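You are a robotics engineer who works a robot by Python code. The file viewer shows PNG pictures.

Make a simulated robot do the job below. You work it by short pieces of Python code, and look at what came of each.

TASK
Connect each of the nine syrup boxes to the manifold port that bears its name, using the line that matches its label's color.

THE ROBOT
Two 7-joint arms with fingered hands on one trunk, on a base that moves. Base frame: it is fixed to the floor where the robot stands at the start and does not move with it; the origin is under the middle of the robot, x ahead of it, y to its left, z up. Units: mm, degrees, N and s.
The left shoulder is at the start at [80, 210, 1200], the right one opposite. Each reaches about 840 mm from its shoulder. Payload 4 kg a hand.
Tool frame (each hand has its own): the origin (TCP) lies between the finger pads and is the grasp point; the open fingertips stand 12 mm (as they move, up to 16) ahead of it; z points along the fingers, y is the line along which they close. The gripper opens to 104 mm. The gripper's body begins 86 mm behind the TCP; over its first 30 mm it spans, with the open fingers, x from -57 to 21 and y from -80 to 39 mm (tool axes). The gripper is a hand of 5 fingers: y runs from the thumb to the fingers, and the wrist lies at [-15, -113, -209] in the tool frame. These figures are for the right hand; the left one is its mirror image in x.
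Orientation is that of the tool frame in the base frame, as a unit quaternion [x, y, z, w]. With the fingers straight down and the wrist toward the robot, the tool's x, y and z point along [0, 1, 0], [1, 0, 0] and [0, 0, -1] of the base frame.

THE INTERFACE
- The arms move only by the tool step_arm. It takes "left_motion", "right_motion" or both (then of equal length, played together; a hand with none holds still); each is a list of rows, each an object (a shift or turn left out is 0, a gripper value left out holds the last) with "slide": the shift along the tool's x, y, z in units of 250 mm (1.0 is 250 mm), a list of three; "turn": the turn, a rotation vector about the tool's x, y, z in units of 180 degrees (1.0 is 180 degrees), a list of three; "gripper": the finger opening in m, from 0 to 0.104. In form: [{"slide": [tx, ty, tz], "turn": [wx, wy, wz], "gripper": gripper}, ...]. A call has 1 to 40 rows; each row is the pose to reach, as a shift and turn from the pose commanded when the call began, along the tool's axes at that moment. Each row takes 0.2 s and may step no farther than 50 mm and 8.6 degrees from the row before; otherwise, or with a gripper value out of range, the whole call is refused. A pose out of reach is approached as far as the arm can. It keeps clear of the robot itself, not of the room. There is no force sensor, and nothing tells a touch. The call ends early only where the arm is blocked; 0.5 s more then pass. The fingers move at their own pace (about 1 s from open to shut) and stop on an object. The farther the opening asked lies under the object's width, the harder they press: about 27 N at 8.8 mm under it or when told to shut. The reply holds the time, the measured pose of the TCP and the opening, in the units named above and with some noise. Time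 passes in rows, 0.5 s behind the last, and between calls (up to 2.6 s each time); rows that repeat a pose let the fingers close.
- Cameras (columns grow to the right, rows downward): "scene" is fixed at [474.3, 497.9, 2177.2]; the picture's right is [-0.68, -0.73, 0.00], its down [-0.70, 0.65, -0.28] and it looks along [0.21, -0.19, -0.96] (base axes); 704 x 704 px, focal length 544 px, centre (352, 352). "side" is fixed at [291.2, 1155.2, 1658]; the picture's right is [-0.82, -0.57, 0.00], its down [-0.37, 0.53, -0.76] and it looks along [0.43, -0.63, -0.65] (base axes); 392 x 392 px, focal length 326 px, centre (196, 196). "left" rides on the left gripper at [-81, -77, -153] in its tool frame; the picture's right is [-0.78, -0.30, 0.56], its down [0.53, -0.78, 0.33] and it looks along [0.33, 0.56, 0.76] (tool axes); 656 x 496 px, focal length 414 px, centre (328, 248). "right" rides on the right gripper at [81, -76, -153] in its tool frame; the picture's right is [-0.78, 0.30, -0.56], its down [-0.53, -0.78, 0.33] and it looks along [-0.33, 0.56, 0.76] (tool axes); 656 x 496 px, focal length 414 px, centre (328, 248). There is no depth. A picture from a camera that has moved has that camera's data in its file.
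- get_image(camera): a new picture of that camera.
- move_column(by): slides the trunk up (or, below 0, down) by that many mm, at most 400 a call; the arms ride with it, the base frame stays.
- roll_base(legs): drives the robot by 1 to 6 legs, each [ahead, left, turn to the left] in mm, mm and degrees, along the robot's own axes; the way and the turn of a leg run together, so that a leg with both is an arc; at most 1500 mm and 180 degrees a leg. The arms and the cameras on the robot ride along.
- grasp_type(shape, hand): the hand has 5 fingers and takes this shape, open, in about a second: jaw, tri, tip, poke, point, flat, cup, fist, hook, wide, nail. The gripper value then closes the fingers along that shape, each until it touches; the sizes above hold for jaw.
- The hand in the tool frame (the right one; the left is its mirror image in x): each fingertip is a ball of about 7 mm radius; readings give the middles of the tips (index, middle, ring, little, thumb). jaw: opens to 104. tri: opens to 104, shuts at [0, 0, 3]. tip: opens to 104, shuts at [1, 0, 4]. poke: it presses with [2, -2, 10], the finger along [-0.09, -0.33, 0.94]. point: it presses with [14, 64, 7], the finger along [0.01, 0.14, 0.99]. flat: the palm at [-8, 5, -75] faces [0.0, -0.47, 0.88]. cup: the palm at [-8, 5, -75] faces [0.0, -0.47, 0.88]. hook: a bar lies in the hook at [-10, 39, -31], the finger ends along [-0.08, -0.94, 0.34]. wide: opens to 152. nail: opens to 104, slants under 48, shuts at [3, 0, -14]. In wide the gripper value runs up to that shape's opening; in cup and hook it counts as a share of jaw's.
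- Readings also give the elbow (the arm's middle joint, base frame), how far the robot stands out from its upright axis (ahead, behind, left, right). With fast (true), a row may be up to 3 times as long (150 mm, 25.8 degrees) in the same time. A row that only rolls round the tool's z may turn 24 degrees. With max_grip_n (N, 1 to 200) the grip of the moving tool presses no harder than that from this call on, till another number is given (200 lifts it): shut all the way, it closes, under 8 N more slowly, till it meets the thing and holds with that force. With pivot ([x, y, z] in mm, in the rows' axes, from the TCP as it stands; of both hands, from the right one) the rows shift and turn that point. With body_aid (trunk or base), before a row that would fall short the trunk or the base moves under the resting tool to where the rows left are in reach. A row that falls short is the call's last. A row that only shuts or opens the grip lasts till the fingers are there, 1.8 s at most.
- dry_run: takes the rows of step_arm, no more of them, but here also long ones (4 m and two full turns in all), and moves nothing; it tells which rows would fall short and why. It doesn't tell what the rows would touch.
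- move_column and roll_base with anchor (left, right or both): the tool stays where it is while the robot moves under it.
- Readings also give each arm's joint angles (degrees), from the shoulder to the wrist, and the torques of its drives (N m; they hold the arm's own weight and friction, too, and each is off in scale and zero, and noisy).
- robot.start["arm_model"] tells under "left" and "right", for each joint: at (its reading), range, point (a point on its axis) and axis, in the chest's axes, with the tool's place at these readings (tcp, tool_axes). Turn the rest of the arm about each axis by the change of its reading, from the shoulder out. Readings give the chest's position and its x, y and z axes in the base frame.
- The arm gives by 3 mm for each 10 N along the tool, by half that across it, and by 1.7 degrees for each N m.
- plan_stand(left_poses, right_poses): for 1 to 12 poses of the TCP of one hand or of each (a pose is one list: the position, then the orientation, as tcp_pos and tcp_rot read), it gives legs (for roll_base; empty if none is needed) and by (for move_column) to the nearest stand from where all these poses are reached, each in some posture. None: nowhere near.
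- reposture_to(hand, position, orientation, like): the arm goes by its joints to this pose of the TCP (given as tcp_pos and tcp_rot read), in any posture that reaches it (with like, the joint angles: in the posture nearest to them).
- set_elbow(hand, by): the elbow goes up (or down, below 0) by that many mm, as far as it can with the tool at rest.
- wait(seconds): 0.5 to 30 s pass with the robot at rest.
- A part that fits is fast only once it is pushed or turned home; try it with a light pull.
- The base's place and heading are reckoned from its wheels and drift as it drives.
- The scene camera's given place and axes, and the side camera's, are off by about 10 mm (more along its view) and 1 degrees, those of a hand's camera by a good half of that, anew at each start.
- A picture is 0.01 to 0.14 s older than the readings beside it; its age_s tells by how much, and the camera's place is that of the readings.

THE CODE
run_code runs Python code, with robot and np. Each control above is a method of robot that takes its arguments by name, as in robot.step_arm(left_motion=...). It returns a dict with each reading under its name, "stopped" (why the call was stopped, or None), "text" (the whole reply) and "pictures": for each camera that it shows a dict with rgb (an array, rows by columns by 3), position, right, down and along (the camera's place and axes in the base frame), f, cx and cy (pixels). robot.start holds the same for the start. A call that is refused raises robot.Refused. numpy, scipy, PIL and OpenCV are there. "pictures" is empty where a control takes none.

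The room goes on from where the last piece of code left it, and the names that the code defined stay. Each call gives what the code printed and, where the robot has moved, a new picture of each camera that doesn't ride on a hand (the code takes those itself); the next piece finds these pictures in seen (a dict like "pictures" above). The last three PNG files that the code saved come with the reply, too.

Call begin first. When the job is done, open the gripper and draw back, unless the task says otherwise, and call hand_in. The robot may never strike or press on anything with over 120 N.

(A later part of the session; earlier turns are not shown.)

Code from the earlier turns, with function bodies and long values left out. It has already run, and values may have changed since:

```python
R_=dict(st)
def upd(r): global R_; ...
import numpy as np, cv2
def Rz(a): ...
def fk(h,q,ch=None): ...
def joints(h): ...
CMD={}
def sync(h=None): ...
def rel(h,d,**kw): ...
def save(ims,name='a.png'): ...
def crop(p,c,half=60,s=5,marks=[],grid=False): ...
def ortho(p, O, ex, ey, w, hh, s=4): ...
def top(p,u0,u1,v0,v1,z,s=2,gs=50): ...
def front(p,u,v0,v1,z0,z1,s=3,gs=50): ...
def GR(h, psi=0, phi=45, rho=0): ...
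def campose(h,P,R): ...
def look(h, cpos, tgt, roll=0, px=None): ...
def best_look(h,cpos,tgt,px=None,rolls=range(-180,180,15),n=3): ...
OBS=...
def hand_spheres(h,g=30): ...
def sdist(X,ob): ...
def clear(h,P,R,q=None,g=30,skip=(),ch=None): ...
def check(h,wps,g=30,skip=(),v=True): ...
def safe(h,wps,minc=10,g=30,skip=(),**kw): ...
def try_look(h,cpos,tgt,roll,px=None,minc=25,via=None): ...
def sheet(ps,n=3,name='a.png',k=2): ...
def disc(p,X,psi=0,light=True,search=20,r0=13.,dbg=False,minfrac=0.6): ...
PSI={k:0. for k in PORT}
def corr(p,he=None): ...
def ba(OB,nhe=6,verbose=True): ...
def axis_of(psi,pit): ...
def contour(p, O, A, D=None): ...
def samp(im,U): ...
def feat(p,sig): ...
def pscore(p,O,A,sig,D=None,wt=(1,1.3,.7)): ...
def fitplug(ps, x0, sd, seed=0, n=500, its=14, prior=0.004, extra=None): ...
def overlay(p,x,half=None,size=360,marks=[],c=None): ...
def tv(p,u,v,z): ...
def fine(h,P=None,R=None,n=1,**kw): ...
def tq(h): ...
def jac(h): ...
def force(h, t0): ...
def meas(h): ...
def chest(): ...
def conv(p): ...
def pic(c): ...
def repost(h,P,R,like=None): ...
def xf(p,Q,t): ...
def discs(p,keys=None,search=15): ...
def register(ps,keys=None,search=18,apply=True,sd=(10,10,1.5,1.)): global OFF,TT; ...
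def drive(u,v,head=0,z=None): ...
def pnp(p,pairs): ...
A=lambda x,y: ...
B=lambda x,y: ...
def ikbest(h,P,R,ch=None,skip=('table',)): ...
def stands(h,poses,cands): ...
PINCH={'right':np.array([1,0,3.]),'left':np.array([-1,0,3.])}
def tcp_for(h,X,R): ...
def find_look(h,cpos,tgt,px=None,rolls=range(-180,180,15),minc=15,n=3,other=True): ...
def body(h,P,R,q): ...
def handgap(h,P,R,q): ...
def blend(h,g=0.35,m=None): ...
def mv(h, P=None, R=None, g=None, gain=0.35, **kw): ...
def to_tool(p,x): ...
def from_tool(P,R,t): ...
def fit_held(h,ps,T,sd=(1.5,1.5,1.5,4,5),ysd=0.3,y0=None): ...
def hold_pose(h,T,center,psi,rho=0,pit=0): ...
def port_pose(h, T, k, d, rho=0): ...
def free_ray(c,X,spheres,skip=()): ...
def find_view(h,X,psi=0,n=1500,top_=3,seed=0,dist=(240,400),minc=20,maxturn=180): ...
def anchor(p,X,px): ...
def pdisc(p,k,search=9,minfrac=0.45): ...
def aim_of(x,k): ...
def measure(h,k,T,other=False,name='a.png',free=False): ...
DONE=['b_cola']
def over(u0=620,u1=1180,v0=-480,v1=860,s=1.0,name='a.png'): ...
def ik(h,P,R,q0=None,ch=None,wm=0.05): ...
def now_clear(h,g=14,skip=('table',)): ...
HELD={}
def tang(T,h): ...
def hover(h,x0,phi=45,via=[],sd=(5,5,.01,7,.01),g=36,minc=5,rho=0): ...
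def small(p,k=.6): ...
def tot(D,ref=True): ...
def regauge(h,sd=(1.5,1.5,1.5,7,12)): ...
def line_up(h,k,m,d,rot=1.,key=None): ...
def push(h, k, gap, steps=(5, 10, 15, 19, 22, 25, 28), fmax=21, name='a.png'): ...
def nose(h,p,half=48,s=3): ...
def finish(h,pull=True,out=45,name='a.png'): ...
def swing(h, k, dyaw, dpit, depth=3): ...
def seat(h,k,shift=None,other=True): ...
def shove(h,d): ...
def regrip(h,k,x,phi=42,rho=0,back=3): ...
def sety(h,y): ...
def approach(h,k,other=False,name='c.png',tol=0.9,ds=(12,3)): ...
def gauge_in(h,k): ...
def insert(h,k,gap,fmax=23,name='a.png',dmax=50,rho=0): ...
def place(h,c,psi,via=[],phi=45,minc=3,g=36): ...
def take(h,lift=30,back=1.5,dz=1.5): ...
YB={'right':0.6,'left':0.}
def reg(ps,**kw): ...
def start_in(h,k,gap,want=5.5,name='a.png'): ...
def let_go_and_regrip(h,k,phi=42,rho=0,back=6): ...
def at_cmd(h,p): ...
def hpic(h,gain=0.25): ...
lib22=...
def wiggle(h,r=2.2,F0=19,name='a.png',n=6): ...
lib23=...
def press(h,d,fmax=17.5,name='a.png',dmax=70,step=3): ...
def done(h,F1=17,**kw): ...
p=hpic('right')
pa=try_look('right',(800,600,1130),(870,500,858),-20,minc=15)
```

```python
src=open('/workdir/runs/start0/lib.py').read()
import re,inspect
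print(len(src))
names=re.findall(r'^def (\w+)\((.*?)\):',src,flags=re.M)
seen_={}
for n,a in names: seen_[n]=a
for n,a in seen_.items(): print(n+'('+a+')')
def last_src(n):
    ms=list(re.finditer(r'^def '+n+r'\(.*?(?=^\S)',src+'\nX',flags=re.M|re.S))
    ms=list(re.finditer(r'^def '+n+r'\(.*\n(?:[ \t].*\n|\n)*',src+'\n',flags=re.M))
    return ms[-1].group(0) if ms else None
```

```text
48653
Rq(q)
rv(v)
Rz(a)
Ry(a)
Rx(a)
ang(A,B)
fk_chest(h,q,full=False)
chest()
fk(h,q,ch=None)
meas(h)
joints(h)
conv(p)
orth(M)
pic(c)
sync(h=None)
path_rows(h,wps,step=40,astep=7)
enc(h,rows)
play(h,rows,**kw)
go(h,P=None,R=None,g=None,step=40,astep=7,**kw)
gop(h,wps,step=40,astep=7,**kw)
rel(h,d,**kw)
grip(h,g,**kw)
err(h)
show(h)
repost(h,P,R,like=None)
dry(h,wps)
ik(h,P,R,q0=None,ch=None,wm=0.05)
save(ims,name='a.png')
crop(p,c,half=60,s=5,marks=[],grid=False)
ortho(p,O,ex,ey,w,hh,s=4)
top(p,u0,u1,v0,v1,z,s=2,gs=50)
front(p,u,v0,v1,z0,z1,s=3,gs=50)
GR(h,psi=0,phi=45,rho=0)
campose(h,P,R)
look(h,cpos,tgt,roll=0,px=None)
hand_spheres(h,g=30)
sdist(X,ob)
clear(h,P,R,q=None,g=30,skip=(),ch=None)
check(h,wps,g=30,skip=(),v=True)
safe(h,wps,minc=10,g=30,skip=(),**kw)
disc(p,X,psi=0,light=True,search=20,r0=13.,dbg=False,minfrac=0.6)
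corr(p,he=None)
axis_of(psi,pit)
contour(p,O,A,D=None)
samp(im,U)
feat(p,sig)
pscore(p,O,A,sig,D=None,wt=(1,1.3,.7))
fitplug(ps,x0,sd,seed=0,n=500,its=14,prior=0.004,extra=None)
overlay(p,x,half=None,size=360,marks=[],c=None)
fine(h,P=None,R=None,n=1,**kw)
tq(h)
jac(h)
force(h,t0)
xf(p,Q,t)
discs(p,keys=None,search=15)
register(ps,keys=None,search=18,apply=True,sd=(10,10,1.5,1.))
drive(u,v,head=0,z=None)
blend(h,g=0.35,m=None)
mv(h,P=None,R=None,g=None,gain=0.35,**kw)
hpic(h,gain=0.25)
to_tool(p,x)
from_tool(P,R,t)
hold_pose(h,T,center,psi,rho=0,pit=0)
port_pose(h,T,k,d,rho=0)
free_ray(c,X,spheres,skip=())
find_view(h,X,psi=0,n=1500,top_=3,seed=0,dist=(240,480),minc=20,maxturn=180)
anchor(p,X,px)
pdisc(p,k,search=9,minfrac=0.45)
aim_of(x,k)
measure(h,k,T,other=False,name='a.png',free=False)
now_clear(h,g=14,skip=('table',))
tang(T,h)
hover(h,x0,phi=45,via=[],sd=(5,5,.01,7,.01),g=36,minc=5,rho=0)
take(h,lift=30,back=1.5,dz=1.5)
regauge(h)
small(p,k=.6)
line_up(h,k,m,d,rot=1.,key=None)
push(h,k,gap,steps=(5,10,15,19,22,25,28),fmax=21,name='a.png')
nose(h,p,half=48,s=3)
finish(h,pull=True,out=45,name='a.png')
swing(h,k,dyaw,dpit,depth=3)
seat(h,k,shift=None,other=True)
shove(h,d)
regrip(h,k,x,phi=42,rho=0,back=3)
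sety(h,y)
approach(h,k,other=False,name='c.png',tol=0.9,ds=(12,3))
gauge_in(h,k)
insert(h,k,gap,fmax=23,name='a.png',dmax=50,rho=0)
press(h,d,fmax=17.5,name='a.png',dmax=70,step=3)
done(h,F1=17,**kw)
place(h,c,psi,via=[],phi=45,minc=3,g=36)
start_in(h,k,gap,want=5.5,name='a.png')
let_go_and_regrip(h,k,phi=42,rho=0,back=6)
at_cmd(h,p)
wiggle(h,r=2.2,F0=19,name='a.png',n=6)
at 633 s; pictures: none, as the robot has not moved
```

```python
for n in ['hover','take','regauge','place','port_pose','approach']:
    print(last_src(n))
```

```text
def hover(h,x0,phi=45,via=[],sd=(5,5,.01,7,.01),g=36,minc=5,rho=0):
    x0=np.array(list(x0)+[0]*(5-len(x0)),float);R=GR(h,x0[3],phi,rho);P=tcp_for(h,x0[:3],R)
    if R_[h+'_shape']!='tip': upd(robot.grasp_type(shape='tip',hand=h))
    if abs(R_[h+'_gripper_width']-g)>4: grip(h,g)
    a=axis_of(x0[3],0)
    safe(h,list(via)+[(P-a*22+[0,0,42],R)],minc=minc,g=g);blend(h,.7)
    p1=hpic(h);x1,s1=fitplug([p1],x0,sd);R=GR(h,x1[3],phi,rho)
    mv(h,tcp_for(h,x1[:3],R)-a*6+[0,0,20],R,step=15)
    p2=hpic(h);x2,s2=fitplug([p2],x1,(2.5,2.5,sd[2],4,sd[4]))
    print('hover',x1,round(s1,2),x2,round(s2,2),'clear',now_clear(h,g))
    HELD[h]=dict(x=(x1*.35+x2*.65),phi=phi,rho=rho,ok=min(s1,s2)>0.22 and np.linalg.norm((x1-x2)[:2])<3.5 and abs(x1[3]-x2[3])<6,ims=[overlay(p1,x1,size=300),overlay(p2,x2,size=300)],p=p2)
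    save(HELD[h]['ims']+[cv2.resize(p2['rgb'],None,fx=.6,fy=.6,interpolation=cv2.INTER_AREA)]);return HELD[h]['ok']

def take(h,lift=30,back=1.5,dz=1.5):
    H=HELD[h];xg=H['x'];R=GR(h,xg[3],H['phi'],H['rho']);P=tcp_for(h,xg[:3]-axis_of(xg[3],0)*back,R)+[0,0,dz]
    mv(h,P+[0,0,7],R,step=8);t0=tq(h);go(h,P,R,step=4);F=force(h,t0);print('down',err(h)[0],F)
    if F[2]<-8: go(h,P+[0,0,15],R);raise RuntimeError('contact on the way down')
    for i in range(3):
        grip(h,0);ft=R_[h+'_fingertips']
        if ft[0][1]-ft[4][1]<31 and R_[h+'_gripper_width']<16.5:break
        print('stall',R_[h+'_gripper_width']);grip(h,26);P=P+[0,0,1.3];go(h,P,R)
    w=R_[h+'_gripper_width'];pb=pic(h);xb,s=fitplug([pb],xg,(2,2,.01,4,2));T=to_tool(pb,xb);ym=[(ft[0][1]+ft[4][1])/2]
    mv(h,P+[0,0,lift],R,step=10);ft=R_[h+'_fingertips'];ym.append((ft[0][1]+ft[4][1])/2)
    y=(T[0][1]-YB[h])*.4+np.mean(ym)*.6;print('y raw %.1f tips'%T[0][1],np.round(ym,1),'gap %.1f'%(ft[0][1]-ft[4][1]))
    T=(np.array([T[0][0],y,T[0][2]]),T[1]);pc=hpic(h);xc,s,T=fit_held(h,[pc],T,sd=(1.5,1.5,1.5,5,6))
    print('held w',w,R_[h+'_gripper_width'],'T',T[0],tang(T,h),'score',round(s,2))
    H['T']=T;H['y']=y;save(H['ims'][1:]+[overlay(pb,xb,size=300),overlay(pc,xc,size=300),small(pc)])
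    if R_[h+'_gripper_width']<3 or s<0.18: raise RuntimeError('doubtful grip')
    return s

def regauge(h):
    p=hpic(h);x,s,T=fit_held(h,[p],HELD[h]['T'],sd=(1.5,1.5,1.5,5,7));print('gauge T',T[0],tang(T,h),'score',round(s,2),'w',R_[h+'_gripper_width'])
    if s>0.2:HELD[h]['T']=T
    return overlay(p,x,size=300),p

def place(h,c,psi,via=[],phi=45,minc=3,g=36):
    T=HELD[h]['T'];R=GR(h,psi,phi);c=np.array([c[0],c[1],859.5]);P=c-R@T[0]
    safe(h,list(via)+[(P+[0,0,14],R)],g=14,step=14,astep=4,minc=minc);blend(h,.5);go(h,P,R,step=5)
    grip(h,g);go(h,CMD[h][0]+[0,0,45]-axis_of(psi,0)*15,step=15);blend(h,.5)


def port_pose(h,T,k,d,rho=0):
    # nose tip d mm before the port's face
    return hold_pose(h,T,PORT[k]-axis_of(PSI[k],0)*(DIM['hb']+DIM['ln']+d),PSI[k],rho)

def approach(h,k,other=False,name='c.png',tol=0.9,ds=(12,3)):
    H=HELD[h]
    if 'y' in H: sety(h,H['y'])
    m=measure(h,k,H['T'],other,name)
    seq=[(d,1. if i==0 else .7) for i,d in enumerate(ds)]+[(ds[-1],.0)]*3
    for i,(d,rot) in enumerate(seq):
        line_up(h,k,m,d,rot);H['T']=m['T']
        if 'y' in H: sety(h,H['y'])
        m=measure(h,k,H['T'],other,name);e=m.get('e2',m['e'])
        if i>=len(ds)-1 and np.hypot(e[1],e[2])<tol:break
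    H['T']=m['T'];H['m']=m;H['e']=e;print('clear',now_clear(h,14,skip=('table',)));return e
at 633 s; pictures: none, as the robot has not moved
```

```python
for n in ['insert','press','wiggle','start_in','let_go_and_regrip','done','go','gop','rel','mv','grip','repost','drive','reg']:
    print(last_src(n))
```

```text
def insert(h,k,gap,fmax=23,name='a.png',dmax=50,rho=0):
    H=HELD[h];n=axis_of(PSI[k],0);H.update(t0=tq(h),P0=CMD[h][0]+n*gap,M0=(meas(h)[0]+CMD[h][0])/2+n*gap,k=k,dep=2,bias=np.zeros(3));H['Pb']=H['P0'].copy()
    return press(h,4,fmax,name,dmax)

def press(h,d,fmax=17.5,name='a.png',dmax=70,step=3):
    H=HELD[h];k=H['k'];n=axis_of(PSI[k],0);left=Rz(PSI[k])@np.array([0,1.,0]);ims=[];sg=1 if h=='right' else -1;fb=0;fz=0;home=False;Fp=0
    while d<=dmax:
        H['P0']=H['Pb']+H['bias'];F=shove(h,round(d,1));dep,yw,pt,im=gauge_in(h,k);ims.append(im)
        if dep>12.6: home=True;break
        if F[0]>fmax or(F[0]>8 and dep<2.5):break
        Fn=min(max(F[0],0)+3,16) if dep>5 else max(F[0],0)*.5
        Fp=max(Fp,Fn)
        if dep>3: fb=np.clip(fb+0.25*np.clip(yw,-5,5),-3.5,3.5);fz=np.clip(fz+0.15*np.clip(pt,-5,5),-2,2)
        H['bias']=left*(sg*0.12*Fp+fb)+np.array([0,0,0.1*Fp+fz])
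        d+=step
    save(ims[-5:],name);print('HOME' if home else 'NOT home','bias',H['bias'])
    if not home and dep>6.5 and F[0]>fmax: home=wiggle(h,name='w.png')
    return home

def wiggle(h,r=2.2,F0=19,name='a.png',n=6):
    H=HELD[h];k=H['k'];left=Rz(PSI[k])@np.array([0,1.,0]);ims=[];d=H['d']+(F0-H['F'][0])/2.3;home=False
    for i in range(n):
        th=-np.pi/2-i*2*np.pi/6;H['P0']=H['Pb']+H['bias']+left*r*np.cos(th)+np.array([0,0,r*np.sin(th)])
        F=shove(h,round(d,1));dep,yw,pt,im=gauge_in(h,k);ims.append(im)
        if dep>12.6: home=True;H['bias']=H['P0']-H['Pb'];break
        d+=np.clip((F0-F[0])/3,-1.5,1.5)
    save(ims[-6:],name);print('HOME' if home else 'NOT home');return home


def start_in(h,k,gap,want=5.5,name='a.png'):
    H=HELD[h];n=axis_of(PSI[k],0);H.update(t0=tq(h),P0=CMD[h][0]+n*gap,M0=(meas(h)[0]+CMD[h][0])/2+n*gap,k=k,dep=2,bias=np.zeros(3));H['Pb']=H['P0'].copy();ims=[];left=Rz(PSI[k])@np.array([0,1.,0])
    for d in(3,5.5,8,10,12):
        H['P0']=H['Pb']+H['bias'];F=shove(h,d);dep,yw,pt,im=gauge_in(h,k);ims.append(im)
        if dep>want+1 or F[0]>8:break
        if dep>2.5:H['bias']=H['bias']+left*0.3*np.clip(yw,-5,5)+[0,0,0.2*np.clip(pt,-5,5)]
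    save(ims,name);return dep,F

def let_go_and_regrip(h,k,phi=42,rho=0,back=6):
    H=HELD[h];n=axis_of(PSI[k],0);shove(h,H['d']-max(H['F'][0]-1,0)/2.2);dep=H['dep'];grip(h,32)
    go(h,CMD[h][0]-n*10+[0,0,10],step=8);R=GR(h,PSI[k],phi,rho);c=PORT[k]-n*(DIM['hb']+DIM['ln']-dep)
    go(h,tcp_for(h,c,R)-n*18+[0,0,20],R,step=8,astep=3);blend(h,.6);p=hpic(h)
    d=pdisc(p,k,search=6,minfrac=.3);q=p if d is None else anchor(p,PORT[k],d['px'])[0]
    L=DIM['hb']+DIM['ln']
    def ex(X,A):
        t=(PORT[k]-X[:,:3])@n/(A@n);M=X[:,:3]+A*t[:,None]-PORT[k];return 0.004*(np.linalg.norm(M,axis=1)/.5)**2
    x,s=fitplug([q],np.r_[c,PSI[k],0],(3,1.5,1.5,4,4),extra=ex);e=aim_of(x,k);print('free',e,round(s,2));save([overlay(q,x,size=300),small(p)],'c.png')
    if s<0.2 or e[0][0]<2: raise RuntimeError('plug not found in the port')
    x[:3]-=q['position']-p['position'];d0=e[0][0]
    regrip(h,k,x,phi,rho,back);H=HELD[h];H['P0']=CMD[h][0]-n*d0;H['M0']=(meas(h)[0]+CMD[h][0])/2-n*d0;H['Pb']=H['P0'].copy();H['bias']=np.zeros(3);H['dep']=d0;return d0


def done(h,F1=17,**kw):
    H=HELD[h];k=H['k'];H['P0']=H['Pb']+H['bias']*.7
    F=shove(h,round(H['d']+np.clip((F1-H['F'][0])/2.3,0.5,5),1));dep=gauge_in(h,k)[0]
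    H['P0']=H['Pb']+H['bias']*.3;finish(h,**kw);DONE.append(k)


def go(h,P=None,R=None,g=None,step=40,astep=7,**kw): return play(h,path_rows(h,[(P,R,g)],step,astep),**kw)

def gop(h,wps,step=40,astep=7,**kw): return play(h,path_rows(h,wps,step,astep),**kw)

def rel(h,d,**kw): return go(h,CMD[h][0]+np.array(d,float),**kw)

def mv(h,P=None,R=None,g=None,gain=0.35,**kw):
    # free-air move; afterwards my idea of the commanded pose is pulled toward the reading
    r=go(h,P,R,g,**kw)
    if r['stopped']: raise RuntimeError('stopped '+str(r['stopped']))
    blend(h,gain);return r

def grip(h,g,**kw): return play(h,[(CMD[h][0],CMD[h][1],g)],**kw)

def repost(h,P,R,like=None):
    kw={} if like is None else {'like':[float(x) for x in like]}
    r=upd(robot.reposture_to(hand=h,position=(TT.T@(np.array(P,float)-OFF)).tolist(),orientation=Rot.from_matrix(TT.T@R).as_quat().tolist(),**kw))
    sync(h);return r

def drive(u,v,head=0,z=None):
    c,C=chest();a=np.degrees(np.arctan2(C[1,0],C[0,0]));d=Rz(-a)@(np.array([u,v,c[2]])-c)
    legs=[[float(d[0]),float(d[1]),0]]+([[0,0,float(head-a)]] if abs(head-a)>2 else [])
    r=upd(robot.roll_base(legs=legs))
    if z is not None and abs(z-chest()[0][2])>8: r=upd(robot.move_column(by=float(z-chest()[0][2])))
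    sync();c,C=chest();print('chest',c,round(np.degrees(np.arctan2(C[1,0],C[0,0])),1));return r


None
at 633 s; pictures: none, as the robot has not moved
```

```python
for n in ['measure','line_up','finish','gauge_in','shove','regrip','hold_pose','tcp_for','register','try_look','over','stands','ikbest','reg']:
    s=last_src(n)
    if s is None:
        try: s=inspect.getsource(globals()[n])
        except Exception as e: s=n+' sig '+str(inspect.signature(globals()[n]))
    print(s)
ps=pic('scene');pr=pic('right')
save([top(ps,600,1260,-480,880,858,s=1)],'a.png');save([pr['rgb']],'b.png')
```

```text
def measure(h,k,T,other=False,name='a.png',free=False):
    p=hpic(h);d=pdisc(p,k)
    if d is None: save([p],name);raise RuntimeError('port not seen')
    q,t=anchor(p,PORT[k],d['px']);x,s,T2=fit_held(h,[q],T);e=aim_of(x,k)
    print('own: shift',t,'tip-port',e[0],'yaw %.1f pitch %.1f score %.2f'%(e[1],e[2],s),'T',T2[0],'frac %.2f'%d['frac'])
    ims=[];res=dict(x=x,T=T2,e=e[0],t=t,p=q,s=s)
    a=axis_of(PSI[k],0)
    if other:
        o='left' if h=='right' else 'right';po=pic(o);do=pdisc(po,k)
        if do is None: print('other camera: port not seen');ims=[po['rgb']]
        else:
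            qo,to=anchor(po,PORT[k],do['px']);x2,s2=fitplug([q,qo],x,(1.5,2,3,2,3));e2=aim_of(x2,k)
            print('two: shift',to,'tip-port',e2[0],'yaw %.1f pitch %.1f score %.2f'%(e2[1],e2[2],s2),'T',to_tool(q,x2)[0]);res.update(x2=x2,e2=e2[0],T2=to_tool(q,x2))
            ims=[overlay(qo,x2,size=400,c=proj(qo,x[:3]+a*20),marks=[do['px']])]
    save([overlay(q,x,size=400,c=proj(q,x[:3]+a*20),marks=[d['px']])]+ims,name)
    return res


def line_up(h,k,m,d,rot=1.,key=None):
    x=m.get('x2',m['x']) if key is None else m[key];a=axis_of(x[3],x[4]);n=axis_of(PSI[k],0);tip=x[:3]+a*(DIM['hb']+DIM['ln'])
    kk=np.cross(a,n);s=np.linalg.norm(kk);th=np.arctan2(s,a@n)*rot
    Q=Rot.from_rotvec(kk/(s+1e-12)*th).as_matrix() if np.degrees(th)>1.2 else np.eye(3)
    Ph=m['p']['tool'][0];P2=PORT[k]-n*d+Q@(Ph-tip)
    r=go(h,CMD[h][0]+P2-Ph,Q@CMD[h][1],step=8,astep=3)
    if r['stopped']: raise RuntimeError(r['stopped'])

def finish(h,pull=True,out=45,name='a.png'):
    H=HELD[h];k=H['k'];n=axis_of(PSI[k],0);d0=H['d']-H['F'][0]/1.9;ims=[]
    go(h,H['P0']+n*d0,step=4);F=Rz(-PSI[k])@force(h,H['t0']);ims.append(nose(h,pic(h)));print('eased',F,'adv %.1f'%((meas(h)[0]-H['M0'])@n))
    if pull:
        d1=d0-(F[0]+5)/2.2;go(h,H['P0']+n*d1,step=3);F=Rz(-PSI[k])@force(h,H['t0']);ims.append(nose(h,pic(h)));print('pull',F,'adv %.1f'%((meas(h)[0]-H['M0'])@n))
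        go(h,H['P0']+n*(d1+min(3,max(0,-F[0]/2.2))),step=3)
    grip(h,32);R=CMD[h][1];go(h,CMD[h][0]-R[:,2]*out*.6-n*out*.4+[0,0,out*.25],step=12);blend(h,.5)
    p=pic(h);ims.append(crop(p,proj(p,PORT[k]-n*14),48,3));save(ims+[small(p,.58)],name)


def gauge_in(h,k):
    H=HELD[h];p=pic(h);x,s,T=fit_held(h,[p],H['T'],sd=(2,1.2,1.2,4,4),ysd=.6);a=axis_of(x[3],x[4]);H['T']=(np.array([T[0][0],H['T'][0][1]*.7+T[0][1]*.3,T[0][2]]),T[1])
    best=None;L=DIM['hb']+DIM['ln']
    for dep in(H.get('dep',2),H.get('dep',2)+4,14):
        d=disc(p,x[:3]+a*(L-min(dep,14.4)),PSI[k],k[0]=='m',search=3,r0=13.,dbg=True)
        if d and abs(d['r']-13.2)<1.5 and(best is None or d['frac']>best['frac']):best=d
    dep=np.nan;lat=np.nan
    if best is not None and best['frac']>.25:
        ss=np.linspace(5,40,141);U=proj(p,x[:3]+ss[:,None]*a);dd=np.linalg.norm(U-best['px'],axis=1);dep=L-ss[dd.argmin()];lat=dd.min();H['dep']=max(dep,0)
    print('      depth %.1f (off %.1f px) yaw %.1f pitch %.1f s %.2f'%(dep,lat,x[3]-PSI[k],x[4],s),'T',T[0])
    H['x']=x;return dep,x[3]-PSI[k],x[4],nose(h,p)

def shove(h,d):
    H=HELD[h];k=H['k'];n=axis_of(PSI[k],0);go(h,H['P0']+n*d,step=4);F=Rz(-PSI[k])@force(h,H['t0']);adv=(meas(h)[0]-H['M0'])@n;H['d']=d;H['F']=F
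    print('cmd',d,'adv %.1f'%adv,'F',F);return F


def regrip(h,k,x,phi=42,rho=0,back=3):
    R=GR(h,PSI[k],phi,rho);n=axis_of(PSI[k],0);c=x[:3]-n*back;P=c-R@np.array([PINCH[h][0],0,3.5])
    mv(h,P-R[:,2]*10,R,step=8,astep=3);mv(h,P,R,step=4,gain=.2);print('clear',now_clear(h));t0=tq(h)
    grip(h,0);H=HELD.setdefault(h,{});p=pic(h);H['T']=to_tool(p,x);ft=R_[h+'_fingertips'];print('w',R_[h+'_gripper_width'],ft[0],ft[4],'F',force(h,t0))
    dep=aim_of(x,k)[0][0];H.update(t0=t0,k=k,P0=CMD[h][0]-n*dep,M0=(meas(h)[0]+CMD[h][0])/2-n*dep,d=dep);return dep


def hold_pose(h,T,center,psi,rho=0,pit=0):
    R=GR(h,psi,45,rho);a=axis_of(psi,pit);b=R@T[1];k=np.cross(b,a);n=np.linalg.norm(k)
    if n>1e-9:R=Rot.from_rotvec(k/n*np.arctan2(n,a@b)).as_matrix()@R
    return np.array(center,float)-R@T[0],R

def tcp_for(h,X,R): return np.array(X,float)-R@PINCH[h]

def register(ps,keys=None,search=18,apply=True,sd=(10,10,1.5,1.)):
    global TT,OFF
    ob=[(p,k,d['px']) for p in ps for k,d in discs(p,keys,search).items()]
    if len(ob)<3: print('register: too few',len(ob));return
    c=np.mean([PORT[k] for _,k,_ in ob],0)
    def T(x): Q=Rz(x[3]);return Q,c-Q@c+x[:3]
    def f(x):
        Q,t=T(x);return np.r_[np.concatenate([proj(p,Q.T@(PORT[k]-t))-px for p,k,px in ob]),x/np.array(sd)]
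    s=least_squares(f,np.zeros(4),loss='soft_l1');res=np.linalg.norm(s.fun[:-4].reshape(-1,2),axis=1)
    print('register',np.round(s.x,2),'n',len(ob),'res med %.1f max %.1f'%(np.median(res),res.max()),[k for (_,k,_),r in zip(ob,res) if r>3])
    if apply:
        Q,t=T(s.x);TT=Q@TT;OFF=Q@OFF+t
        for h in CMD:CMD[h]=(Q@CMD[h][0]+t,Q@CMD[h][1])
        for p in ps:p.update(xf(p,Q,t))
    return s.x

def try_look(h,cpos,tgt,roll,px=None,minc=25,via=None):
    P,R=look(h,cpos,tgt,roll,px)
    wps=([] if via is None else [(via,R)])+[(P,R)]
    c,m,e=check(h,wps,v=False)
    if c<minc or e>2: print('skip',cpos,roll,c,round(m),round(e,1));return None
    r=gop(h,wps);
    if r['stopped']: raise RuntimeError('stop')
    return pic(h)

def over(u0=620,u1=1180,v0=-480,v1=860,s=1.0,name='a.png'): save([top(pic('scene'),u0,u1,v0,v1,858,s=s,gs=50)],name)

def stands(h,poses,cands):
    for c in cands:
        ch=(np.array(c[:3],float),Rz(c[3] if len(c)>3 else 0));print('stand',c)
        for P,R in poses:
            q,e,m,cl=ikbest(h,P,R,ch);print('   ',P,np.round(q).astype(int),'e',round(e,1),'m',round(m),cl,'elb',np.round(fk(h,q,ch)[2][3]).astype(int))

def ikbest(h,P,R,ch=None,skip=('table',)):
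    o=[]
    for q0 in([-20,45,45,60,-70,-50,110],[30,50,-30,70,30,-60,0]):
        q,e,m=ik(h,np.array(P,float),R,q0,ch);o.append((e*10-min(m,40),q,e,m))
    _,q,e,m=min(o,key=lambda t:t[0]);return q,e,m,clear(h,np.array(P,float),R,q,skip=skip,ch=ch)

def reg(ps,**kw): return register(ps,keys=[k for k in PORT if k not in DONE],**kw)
at 633 s; pictures: a.png, b.png
```

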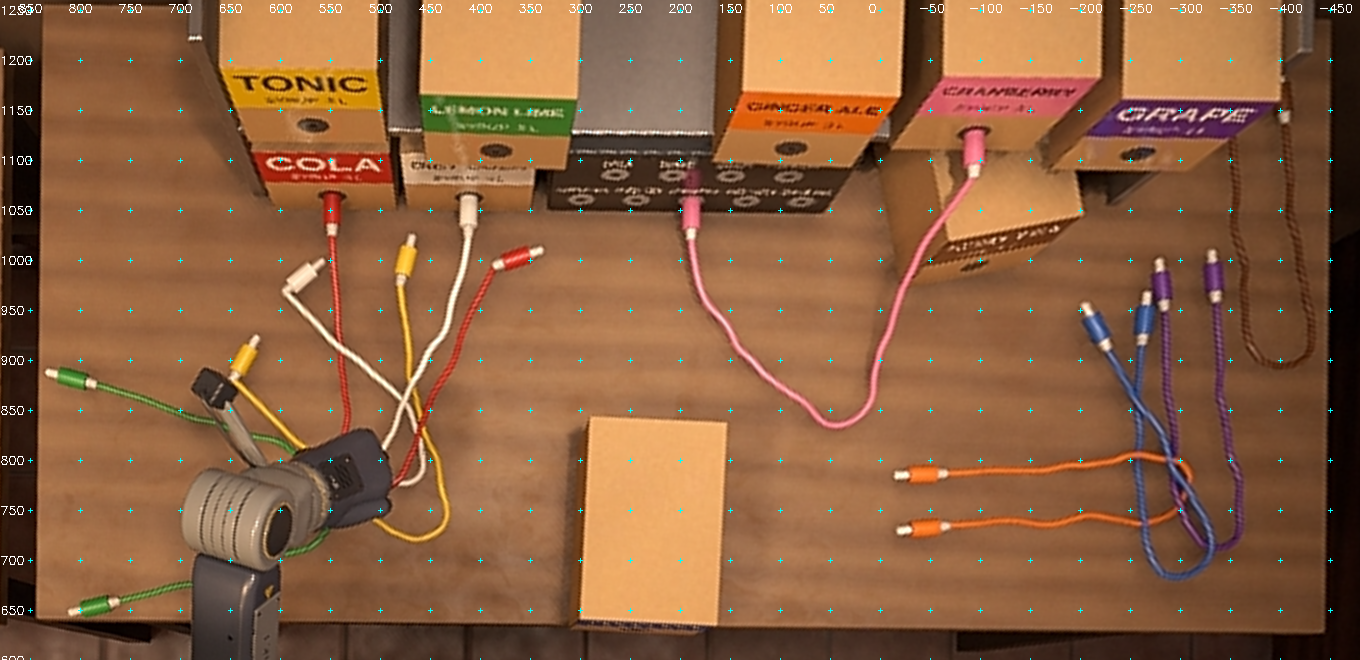

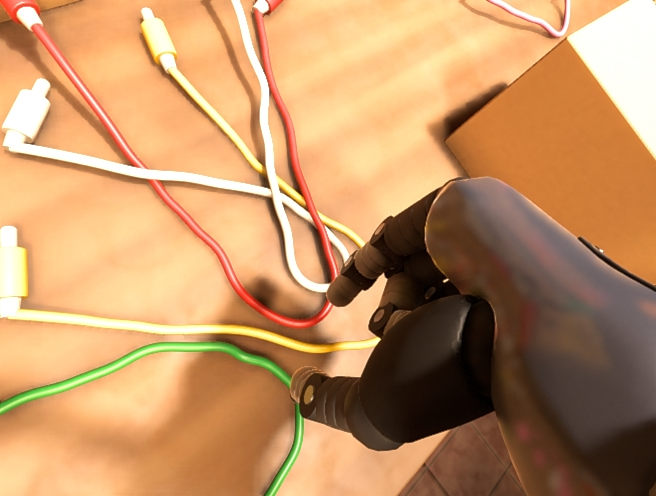

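```python
h='right'
print(chest()[0],joints(h),PINCH,YB,OBS)
R=GR(h,-52,45,0);P=tcp_for(h,(985,575,858),R)
R2=GR(h,-52,45,15);P2=tcp_for(h,(985,575,858),R2)
Tn=(np.array([PINCH[h][0],0,3.5]),GR(h,0,45).T@np.array([1.,0,0]))
pp=port_pose(h,Tn,'m_diet',20,12)
stands(h,[(P,R),(P2,R2),pp],[(323,757,1300,29),(350,800,1340,0),(350,850,1340,-20),(370,700,1340,0),(350,760,1340,-25),(370,380,1340,0)])
print(robot.start['arm_model']['right'])
```

```text
[ 324.   766.1 1300.2] [  9.1  -4.4  28.9 125.5 -14.3 -99.1  54.4] {'right': array([1., 0., 3.]), 'left': array([-1.,  0.,  3.])} {'right': 0.6, 'left': 0.0} {'table': ((935, 175, 825.0), (305, 650, 25), 0), 'rack': ((1150, 190, 925), (101, 450, 80), 0), 'sour': ((720, 243, 916), (95, 62, 66), -2.5), 'tea': ((np.float64(1079.697132146037), np.float64(-68.32047744323562), 916), (95, 62, 66), 9.5), 'table2': ((935, 1250, 825.0), (305, 400, 25), 0), 'back': ((1245, 190, 1010), (10, 450, 160), 0), 'wallL': ((1150, 622, 1000), (105, 8, 160), 0), 'wallR': ((1150, -245, 1000), (105, 8, 160), 0), 'bottles': ((740, 1060, 910), (75, 75, 65), 0), 'trays': ((850, 1150, 865), (220, 290, 18), 0), 'tower': ((950, 1450, 1080), (150, 200, 230), 0), 'tonic': ((np.float64(1147.1799971007813), np.float64(543.6584569779511), 1072), (95, 63, 67), -0.5), 'lemon': ((np.float64(1126.0888399156079), np.float64(383.41657902148677), 1072), (95, 63, 67), -2.0), 'ginger': ((np.float64(1129.1479493675058), np.float64(129.18010542190723), 1072), (95, 63, 67), -2.2), 'cran': ((np.float64(1141.51867197173), np.float64(-27.147271285711337), 1072), (95, 63, 67), -0.6), 'grape': ((np.float64(1118.9696927414702), np.float64(-168.3098157760774), 1072), (95, 63, 67), -0.6)}
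stand (323, 757, 1300, 29)
    [983.3 577.2 859.4] [ -1  50  51  28 -90 -89 172] e 14.0 m 0 (25.6, 'wallL', 18) elb [ 677  736 1098]
    [983.  577.  859.4] [-11  48  65  44 -90 -77 172] e 5.6 m 0 (40.5, 'rack', 2) elb [ 648  762 1092]
    [997.4 139.2 885.7] [ 77  52   2  23  11 -29  53] e 0.0 m 21 (14.4, 'sour', 17) elb [ 645  445 1101]
stand (350, 800, 1340, 0)
    [983.3 577.2 859.4] [-22  55  50  15 -90 -78 172] e 53.2 m 0 (25.6, 'wallL', 18) elb [ 642  695 1158]
    [983.  577.  859.4] [-27  53  62  26 -90 -70 172] e 38.7 m 0 (40.5, 'rack', 2) elb [ 627  713 1152]
    [997.4 139.2 885.7] [ 42  60 -31   2  23 -12  77] e 25.9 m 0 (14.4, 'sour', 17) elb [ 608  415 1176]
stand (350, 850, 1340, -20)
    [983.3 577.2 859.4] [-32  60  44   4 -90 -68 172] e 81.3 m 0 (25.6, 'wallL', 18) elb [ 596  690 1178]
    [983.  577.  859.4] [-33  59  55  12 -90 -61 172] e 62.6 m 0 (40.5, 'rack', 2) elb [ 592  698 1175]
    [997.4 139.2 885.7] [ 19  62 -41   2  12 -11 100] e 95.7 m 0 (14.4, 'sour', 17) elb [ 543  454 1186]
stand (370, 700, 1340, 0)
    [983.3 577.2 859.4] [-34  56  56  18 -90 -82 172] e 68.6 m 0 (25.6, 'wallL', 18) elb [ 638  640 1162]
    [983.  577.  859.4] [-40  54  68  30 -90 -72 172] e 55.6 m 0 (40.5, 'rack', 2) elb [ 620  657 1159]
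    [997.4 139.2 885.7] [ 21  43  39  35 -22 -26  63] e 0.0 m 33 (14.4, 'sour', 17) elb [ 634  431 1112]
stand (350, 760, 1340, -25)
    [983.3 577.2 859.4] [-43  62  48   5 -90 -68 172] e 105.3 m 0 (25.6, 'wallL', 18) elb [ 571  632 1186]
    [983.  577.  859.4] [-44  60  59  11 -90 -61 172] e 86.6 m 0 (40.5, 'rack', 2) elb [ 567  638 1184]
    [997.4 139.2 885.7] [  6  61  40   2 -71 -13 107] e 65.3 m 0 (14.4, 'sour', 17) elb [ 558  418 1182]
stand (370, 380, 1340, 0)
    [983.3 577.2 859.4] [-51  65  69  13 -90 -71 172] e 177.1 m 0 (25.6, 'wallL', 18) elb [ 602  392 1208]
    [983.  577.  859.4] [-53  65  79  20 -90 -62 172] e 160.6 m 0 (40.5, 'rack', 2) elb [ 593  398 1209]
    [997.4 139.2 885.7] [-34  27  43  62 -55 -47 123] e 0.0 m 49 (14.4, 'sour', 17) elb [ 541  249 1066]
{'at': [54.01, 64.7, -30.15, 90.46, 47.06, -104.73, 0.17], 'range': [[-107.0, 107.0], [-66.0, 124.0], [-147.0, 147.0], [2.0, 147.0], [-164.0, 164.0], [-115.0, 115.0], [-172.0, 172.0]], 'point': [[77.0, -209.9, 70.3], [77.2, -209.9, 0.3], [125.1, -275.8, -38.1], [224.5, -429.3, -143.2], [273.0, -414.5, -59.3], [398.9, -414.1, 101.2], [441.2, -414.1, 45.4]], 'axis': [[0.0023, 0.0, -1.0], [-0.8091, -0.5876, -0.0019], [0.5323, -0.7315, -0.4261], [-0.5746, -0.6818, 0.4528], [0.6174, 0.0021, 0.7866], [0.0019, -1.0, 0.0012], [0.6038, 0.0002, -0.7971]], 'slides': [False, False, False, False, False, False, False], 'tcp': [512.9, -399.0, -107.7], 'tool_axes': [[0.0005, 1.0, 0.0006], [1.0, -0.0005, 0.0025], [0.0025, 0.0006, -1.0]]}
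at 633 s; pictures: none, as the robot has not moved
```

```python
def stands2(h,poses,cands,q0s=([-20,45,45,60,90,60,-20],[-20,45,45,60,-70,-50,110])):
    for c in cands:
        ch=(np.array(c[:3],float),Rz(c[3] if len(c)>3 else 0));print('stand',c)
        for P,R in poses:
            for q0 in q0s:
                q,e,m=ik(h,np.array(P,float),R,q0,ch);cl=clear(h,np.array(P,float),R,q,skip=('table',),ch=ch)
                print('   ',np.round(P),np.round(q).astype(int),'e',round(e,1),'m',round(m),cl,'elb',np.round(fk(h,q,ch)[2][3]).astype(int))
stands2(h,[(P,R),pp],[(323,757,1250,29),(350,800,1250,10),(370,700,1250,15),(370,380,1340,0)])
print(last_src('ik'))
```

```text
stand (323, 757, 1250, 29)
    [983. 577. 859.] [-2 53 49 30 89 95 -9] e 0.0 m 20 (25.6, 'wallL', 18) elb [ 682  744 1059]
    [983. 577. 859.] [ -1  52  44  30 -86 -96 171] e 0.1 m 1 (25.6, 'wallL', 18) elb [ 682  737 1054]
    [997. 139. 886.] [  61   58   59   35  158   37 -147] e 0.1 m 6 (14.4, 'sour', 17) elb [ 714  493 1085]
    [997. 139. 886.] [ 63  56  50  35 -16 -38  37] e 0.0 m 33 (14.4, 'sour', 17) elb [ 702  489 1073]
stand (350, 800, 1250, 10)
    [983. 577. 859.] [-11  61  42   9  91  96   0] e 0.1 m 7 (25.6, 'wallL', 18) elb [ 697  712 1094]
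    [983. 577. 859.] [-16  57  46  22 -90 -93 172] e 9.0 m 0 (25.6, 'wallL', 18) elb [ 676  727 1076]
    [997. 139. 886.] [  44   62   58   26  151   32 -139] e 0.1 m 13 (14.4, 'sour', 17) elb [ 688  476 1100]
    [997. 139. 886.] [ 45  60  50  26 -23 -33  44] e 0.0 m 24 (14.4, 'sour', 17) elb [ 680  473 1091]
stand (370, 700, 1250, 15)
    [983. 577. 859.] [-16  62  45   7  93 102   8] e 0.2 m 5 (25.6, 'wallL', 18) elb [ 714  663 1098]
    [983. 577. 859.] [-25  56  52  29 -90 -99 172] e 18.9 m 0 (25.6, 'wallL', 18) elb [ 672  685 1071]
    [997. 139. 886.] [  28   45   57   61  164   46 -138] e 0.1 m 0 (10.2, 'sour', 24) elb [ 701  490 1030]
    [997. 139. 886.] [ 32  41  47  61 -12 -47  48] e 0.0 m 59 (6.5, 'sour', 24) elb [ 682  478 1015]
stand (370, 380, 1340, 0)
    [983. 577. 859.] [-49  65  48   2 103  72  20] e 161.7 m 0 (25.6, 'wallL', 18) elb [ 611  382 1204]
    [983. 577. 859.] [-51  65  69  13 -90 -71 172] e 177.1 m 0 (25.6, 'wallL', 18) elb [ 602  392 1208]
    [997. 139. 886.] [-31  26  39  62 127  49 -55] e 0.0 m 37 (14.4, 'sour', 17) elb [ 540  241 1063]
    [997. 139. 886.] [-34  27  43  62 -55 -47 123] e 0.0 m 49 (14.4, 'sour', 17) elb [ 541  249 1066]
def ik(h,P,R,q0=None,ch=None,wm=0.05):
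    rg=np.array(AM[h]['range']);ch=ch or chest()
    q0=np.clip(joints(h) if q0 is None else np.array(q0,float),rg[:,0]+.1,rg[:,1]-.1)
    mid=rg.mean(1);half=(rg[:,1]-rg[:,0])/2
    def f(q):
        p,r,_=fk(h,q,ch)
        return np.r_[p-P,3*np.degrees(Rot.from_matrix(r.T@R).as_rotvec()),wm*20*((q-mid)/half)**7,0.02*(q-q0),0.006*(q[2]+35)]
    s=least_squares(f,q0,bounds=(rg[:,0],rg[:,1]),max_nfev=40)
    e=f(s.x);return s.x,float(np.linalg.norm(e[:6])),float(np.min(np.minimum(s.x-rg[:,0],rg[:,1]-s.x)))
at 633 s; pictures: none, as the robot has not moved
```

```python
c,C=chest();hd=np.degrees(np.arctan2(C[1,0],C[0,0]));print(c,hd,now_clear('left',30),meas('left')[0])
for z in (1240,1200):
  for phi,rho in((45,0),(45,12),(45,20),(50,15)):
    R=GR(h,-52,phi,rho);P=tcp_for(h,(985,575,858),R);ch=(np.array([c[0],c[1],z]),C)
    q,e,m=ik(h,P,R,[-1,52,44,30,-86,-96,165],ch);print(z,phi,rho,np.round(q),round(e,1),round(m),clear(h,P,R,q,skip=('table',),ch=ch),clear(h,P,R,q,ch=ch))
```

```text
[ 324.   766.1 1300.2] 28.50488403502211 (221.3, 'bottles', 3) [ 535.4 1170.1 1195.7]
1240 45 0 [ -2.  51.  43.  34. -86. -97. 168.] 0.0 4 (25.6, 'wallL', 18) (-6.8, 'table', 1)
1240 45 12 [ -8.  46.  46.  50. -79. -90. 166.] 0.0 6 (39.3, 'wallL', 8) (-11.2, 'table', 1)
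1240 45 20 [-11.  43.  49.  59. -73. -86. 165.] 0.0 7 (41.0, 'rack', 2) (-13.8, 'table', 1)
1240 50 15 [ -9.  44.  47.  51. -80. -88. 172.] 0.0 0 (40.5, 'rack', 2) (-12.7, 'table', 1)
1200 45 0 [ -5.  52.  44.  42. -87. -99. 161.] 0.0 11 (25.6, 'wallL', 18) (-6.8, 'table', 1)
1200 45 12 [ -9.  47.  46.  56. -79. -94. 160.] 0.0 12 (39.3, 'wallL', 8) (-11.2, 'table', 1)
1200 45 20 [-12.  45.  48.  64. -74. -90. 160.] 0.0 12 (41.0, 'rack', 2) (-13.8, 'table', 1)
1200 50 15 [-11.  45.  46.  57. -80. -92. 166.] 0.0 6 (40.5, 'rack', 2) (-12.7, 'table', 1)
at 633 s; pictures: none, as the robot has not moved
```

```python
print(meas(h)[0]);rel(h,[0,0,130]);blend(h,.5)
upd(robot.move_column(by=float(1200-chest()[0][2])));sync();print(chest()[0],meas(h)[0],meas('left')[0])
R=GR(h,-50,45,0);P=tcp_for(h,(985,575,858),R)
via=[(P+[-70,30,130],R)]
check(h,via+[(P-axis_of(-52,0)*22+[0,0,42],R)])
ok=hover(h,(985,575,858,-52),45,via=via);print(ok,joints(h))
```

```text
[772.9 537.9 954.3]
[ 322.6  765.2 1199.9] [773.3 534.7 980.2] [ 534.5 1168.8 1096.2]
check right clear (35.2, 'table', 1, array([969.6, 594.5, 901.4])) margin 11 ikerr 0.0 qend [ -15.4   56.1   59.2   52.6 -100.9  -96.3  153.3]
check right clear (35.2, 'table', 1, array([969.7, 594.6, 901.4])) margin 11 ikerr 0.0 qend [ -14.1   57.4   59.7   50.1 -101.8  -97.6  155.5]
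hover [982.6 574.5 858.  -49.8   0. ] 0.34 [982.3 576.8 858.  -49.1   0. ] 0.32 clear (36.4, 'wallL', 18)
True [-13.2  54.2  58.8  51.6 -98.9 -94.1 154.3]
at 641 s; pictures: scene, side, a.png
```

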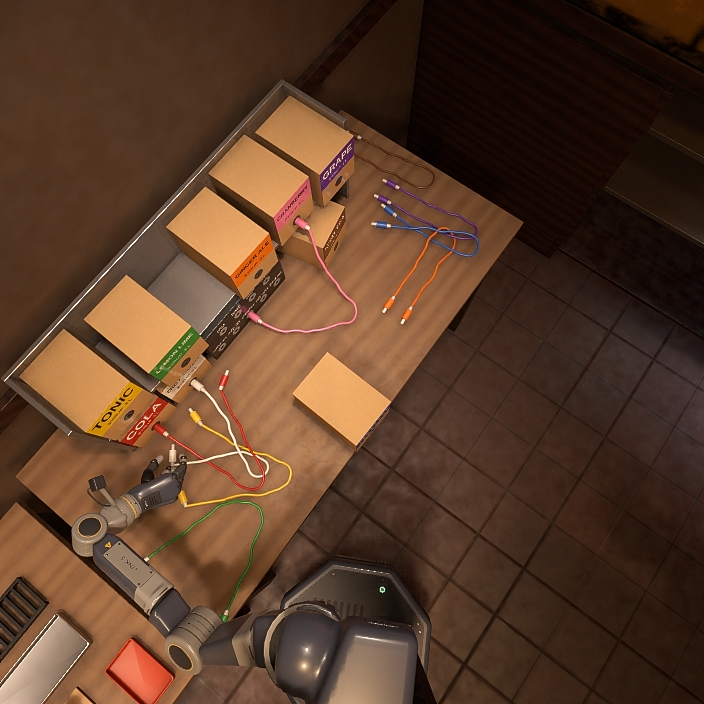

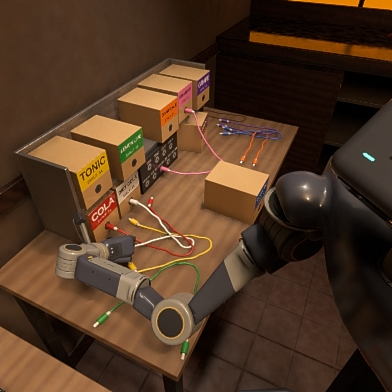

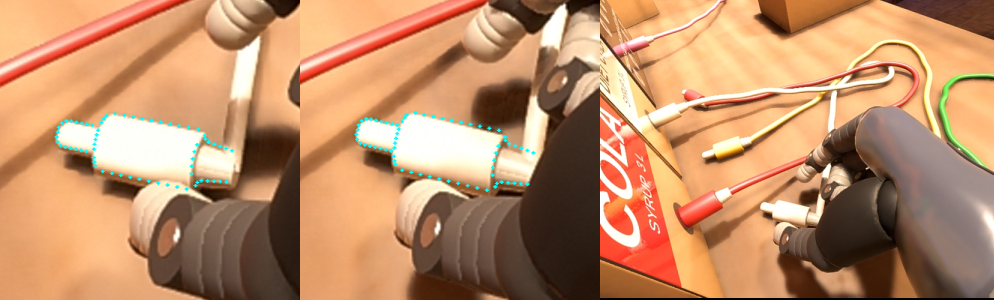

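```python
take(h,lift=35,back=2);print(joints(h))
```

```text
down [ 0.9 -0.6  0.6] [-0.4  0.3 -3.4]
stall 20.0
y raw -0.1 tips [-0.4 -0.4] gap 23.9
held w 9.1 9.0 T [ 1.  -0.4  3.8] (48.0, -0.5) score 0.27
[-12.6  55.2  56.8  52.4 -98.9 -95.3 151.6]
at 647 s; pictures: scene, side, a.png
```

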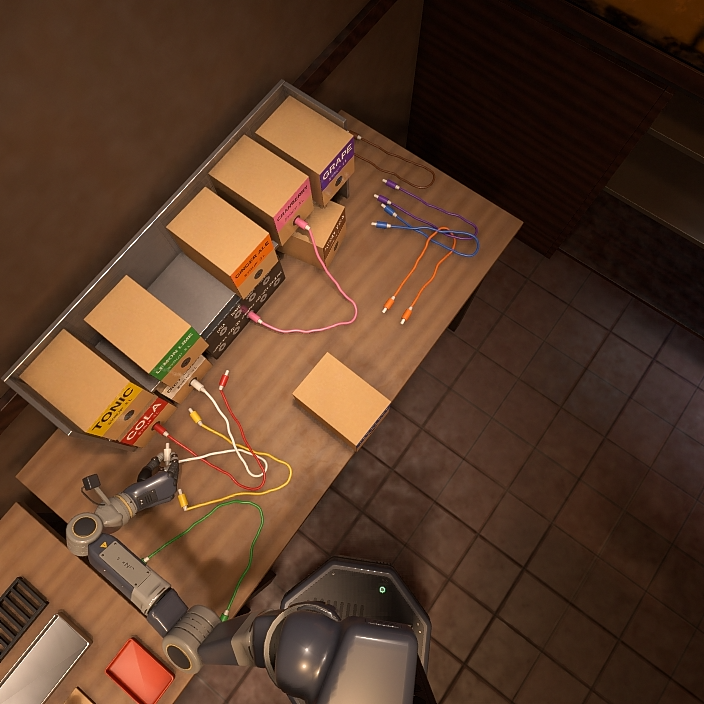

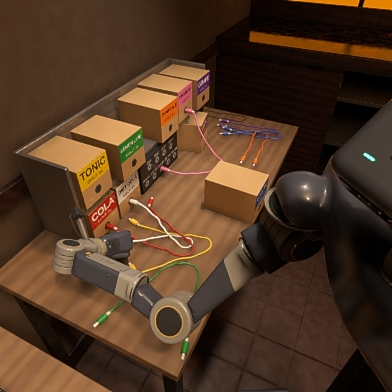

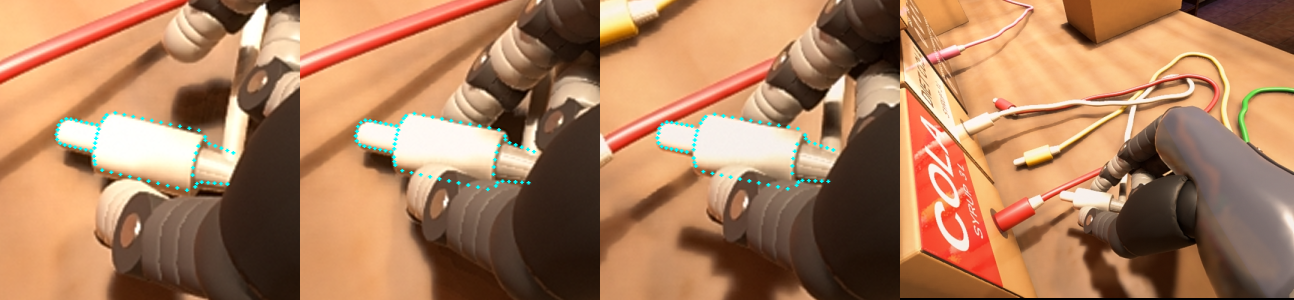

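```python
T=HELD[h]['T']
safe(h,[(np.array([930,545,990.]),GR(h,-20,45)),(np.array([890,480,1150.]),GR(h,0,45))],g=14,step=20,astep=4);blend(h,.5)
im,p=regauge(h);ps=pic('scene');sd=pic('side')
save([im,small(p),crop(sd,(170,225),80,3)],'a.png');save([top(ps,600,1100,100,860,858,s=1.3)],'b.png')
```

```text
check right clear (46.4, 'table', 21, array([ 922.,  532., 1022.])) margin 21 ikerr 0.0 qend [ -1.2  59.6  38.6 121.9 -60.8 -94.2  45. ]
gauge T [ 0.8 -0.3  4.3] (44.2, -0.9) score 0.33 w 8.2 x [ 892.1  481.1 1147.8    1.     0.9]
at 652 s; pictures: scene, side, a.png, b.png
```

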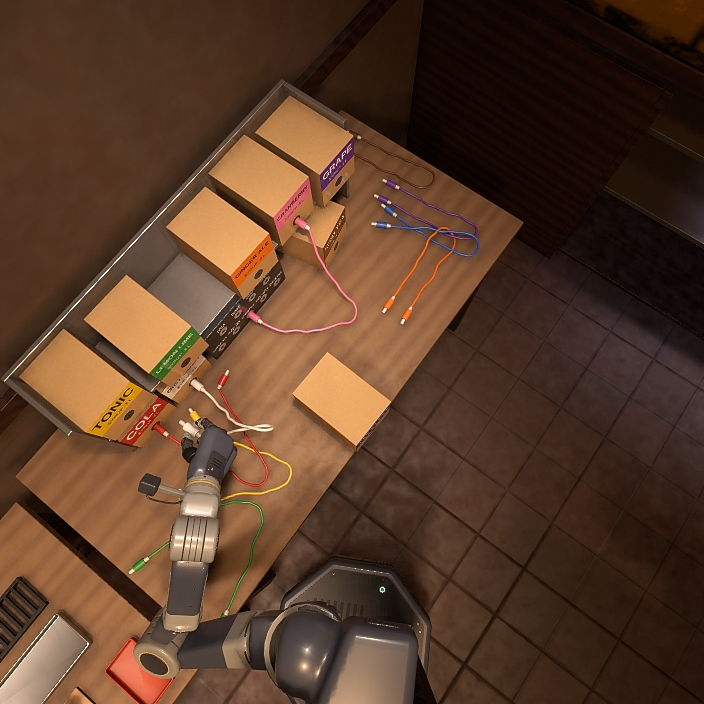

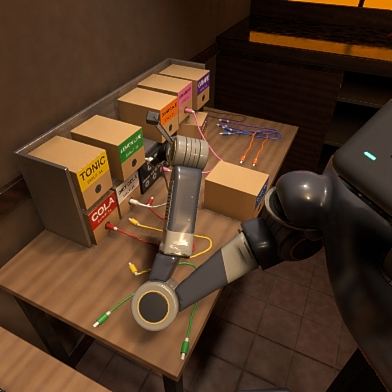

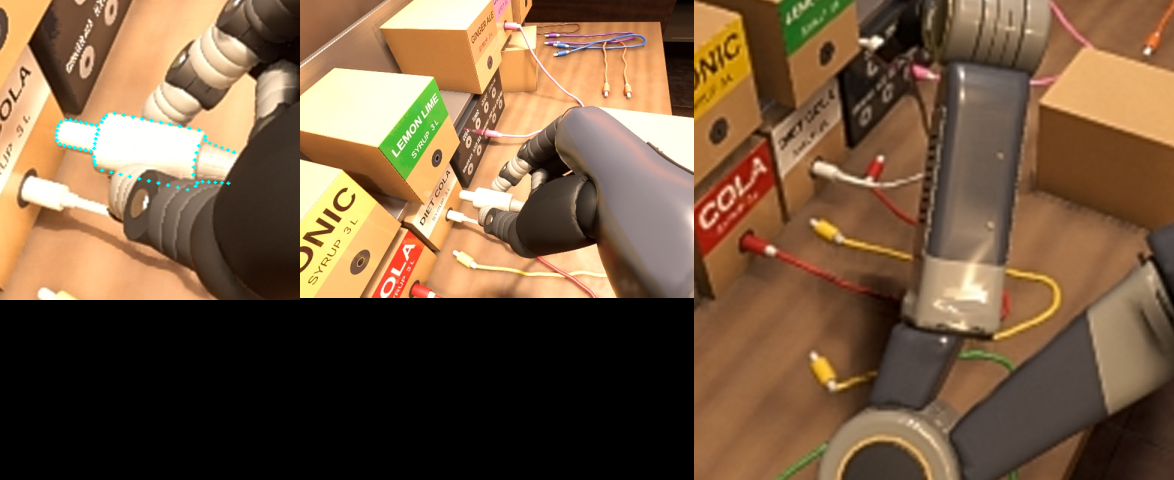

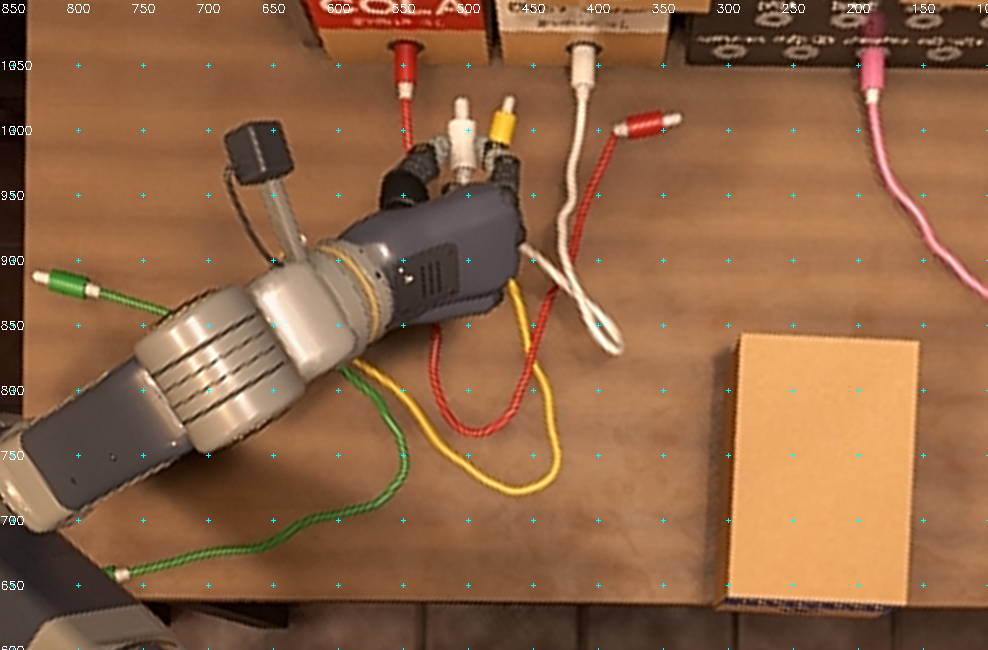

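```python
lib='''
def drive_a(u,v,head=0,z=None,anchor='right'):
    if z is not None and z-chest()[0][2]>8: r=upd(robot.move_column(by=float(z-chest()[0][2]),anchor=anchor));print(r['stopped'])
    c,C=chest();a=np.degrees(np.arctan2(C[1,0],C[0,0]));d=Rz(-a)@(np.array([u,v,c[2]])-c)
    legs=([[float(d[0]),float(d[1]),0]] if np.hypot(d[0],d[1])>5 else [])+([[0,0,float(head-a)]] if abs(head-a)>2 else [])
    if legs: r=upd(robot.roll_base(legs=legs,anchor=anchor));print(r['stopped'])
    if z is not None and z-chest()[0][2]<-8: r=upd(robot.move_column(by=float(z-chest()[0][2]),anchor=anchor));print(r['stopped'])
    sync();c,C=chest();print('chest',c,round(np.degrees(np.arctan2(C[1,0],C[0,0])),1),'hand',meas('right')[0],joints('right'))
'''
exec(lib);open('/workdir/runs/start0/lib.py','a').write(lib)
drive_a(323,766,28.5,1340)
safe(h,[(np.array([890,350,1130.]),GR(h,0,45,8))],g=14,step=20,astep=4);blend(h,.5)
print(now_clear(h),R_['right_elbow'] if 'right_elbow' in R_ else [k for k in R_])
stands2(h,[CMD[h]],[(350,600,1340,28),(350,600,1340,0),(360,420,1340,28),(360,420,1340,0)],q0s=[joints(h)])
```

```text
None
chest [ 324.7  764.6 1338.5] 28.5 hand [ 887.7  481.  1150.4] [-26.8  40.6  75.4 124.8 -47.3 -69.1  56.3]
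check right clear (123.8, 'lemon', 0, array([ 890.,  350., 1130.])) margin 24 ikerr 0.0 qend [ 15.1  40.1  63.9 112.4 -21.3 -78.5  41.3]
(123.3, 'lemon', 0) [559.6, 826.9, 1132.2]
stand (350, 600, 1340, 28)
    [ 891.  349. 1130.] [-32  26  72 129 -41 -83  73] e 0.0 m 18 (123.0, 'lemon', 0) elb [ 563  569 1068]
stand (350, 600, 1340, 0)
    [ 891.  349. 1130.] [-45  32  45 109 -50 -84  88] e 0.0 m 31 (123.0, 'lemon', 0) elb [ 520  503 1077]
stand (360, 420, 1340, 28)
    [ 891.  349. 1130.] [ -51   25   46  118  -67 -100  106] e 0.0 m 15 (81.7, 'sour', 21) elb [ 535  384 1062]
stand (360, 420, 1340, 0)
    [ 891.  349. 1130.] [-61  38  31  94 -67 -96 114] e 0.0 m 19 (107.0, 'sour', 21) elb [ 512  363 1093]
at 656 s; pictures: scene, side
```

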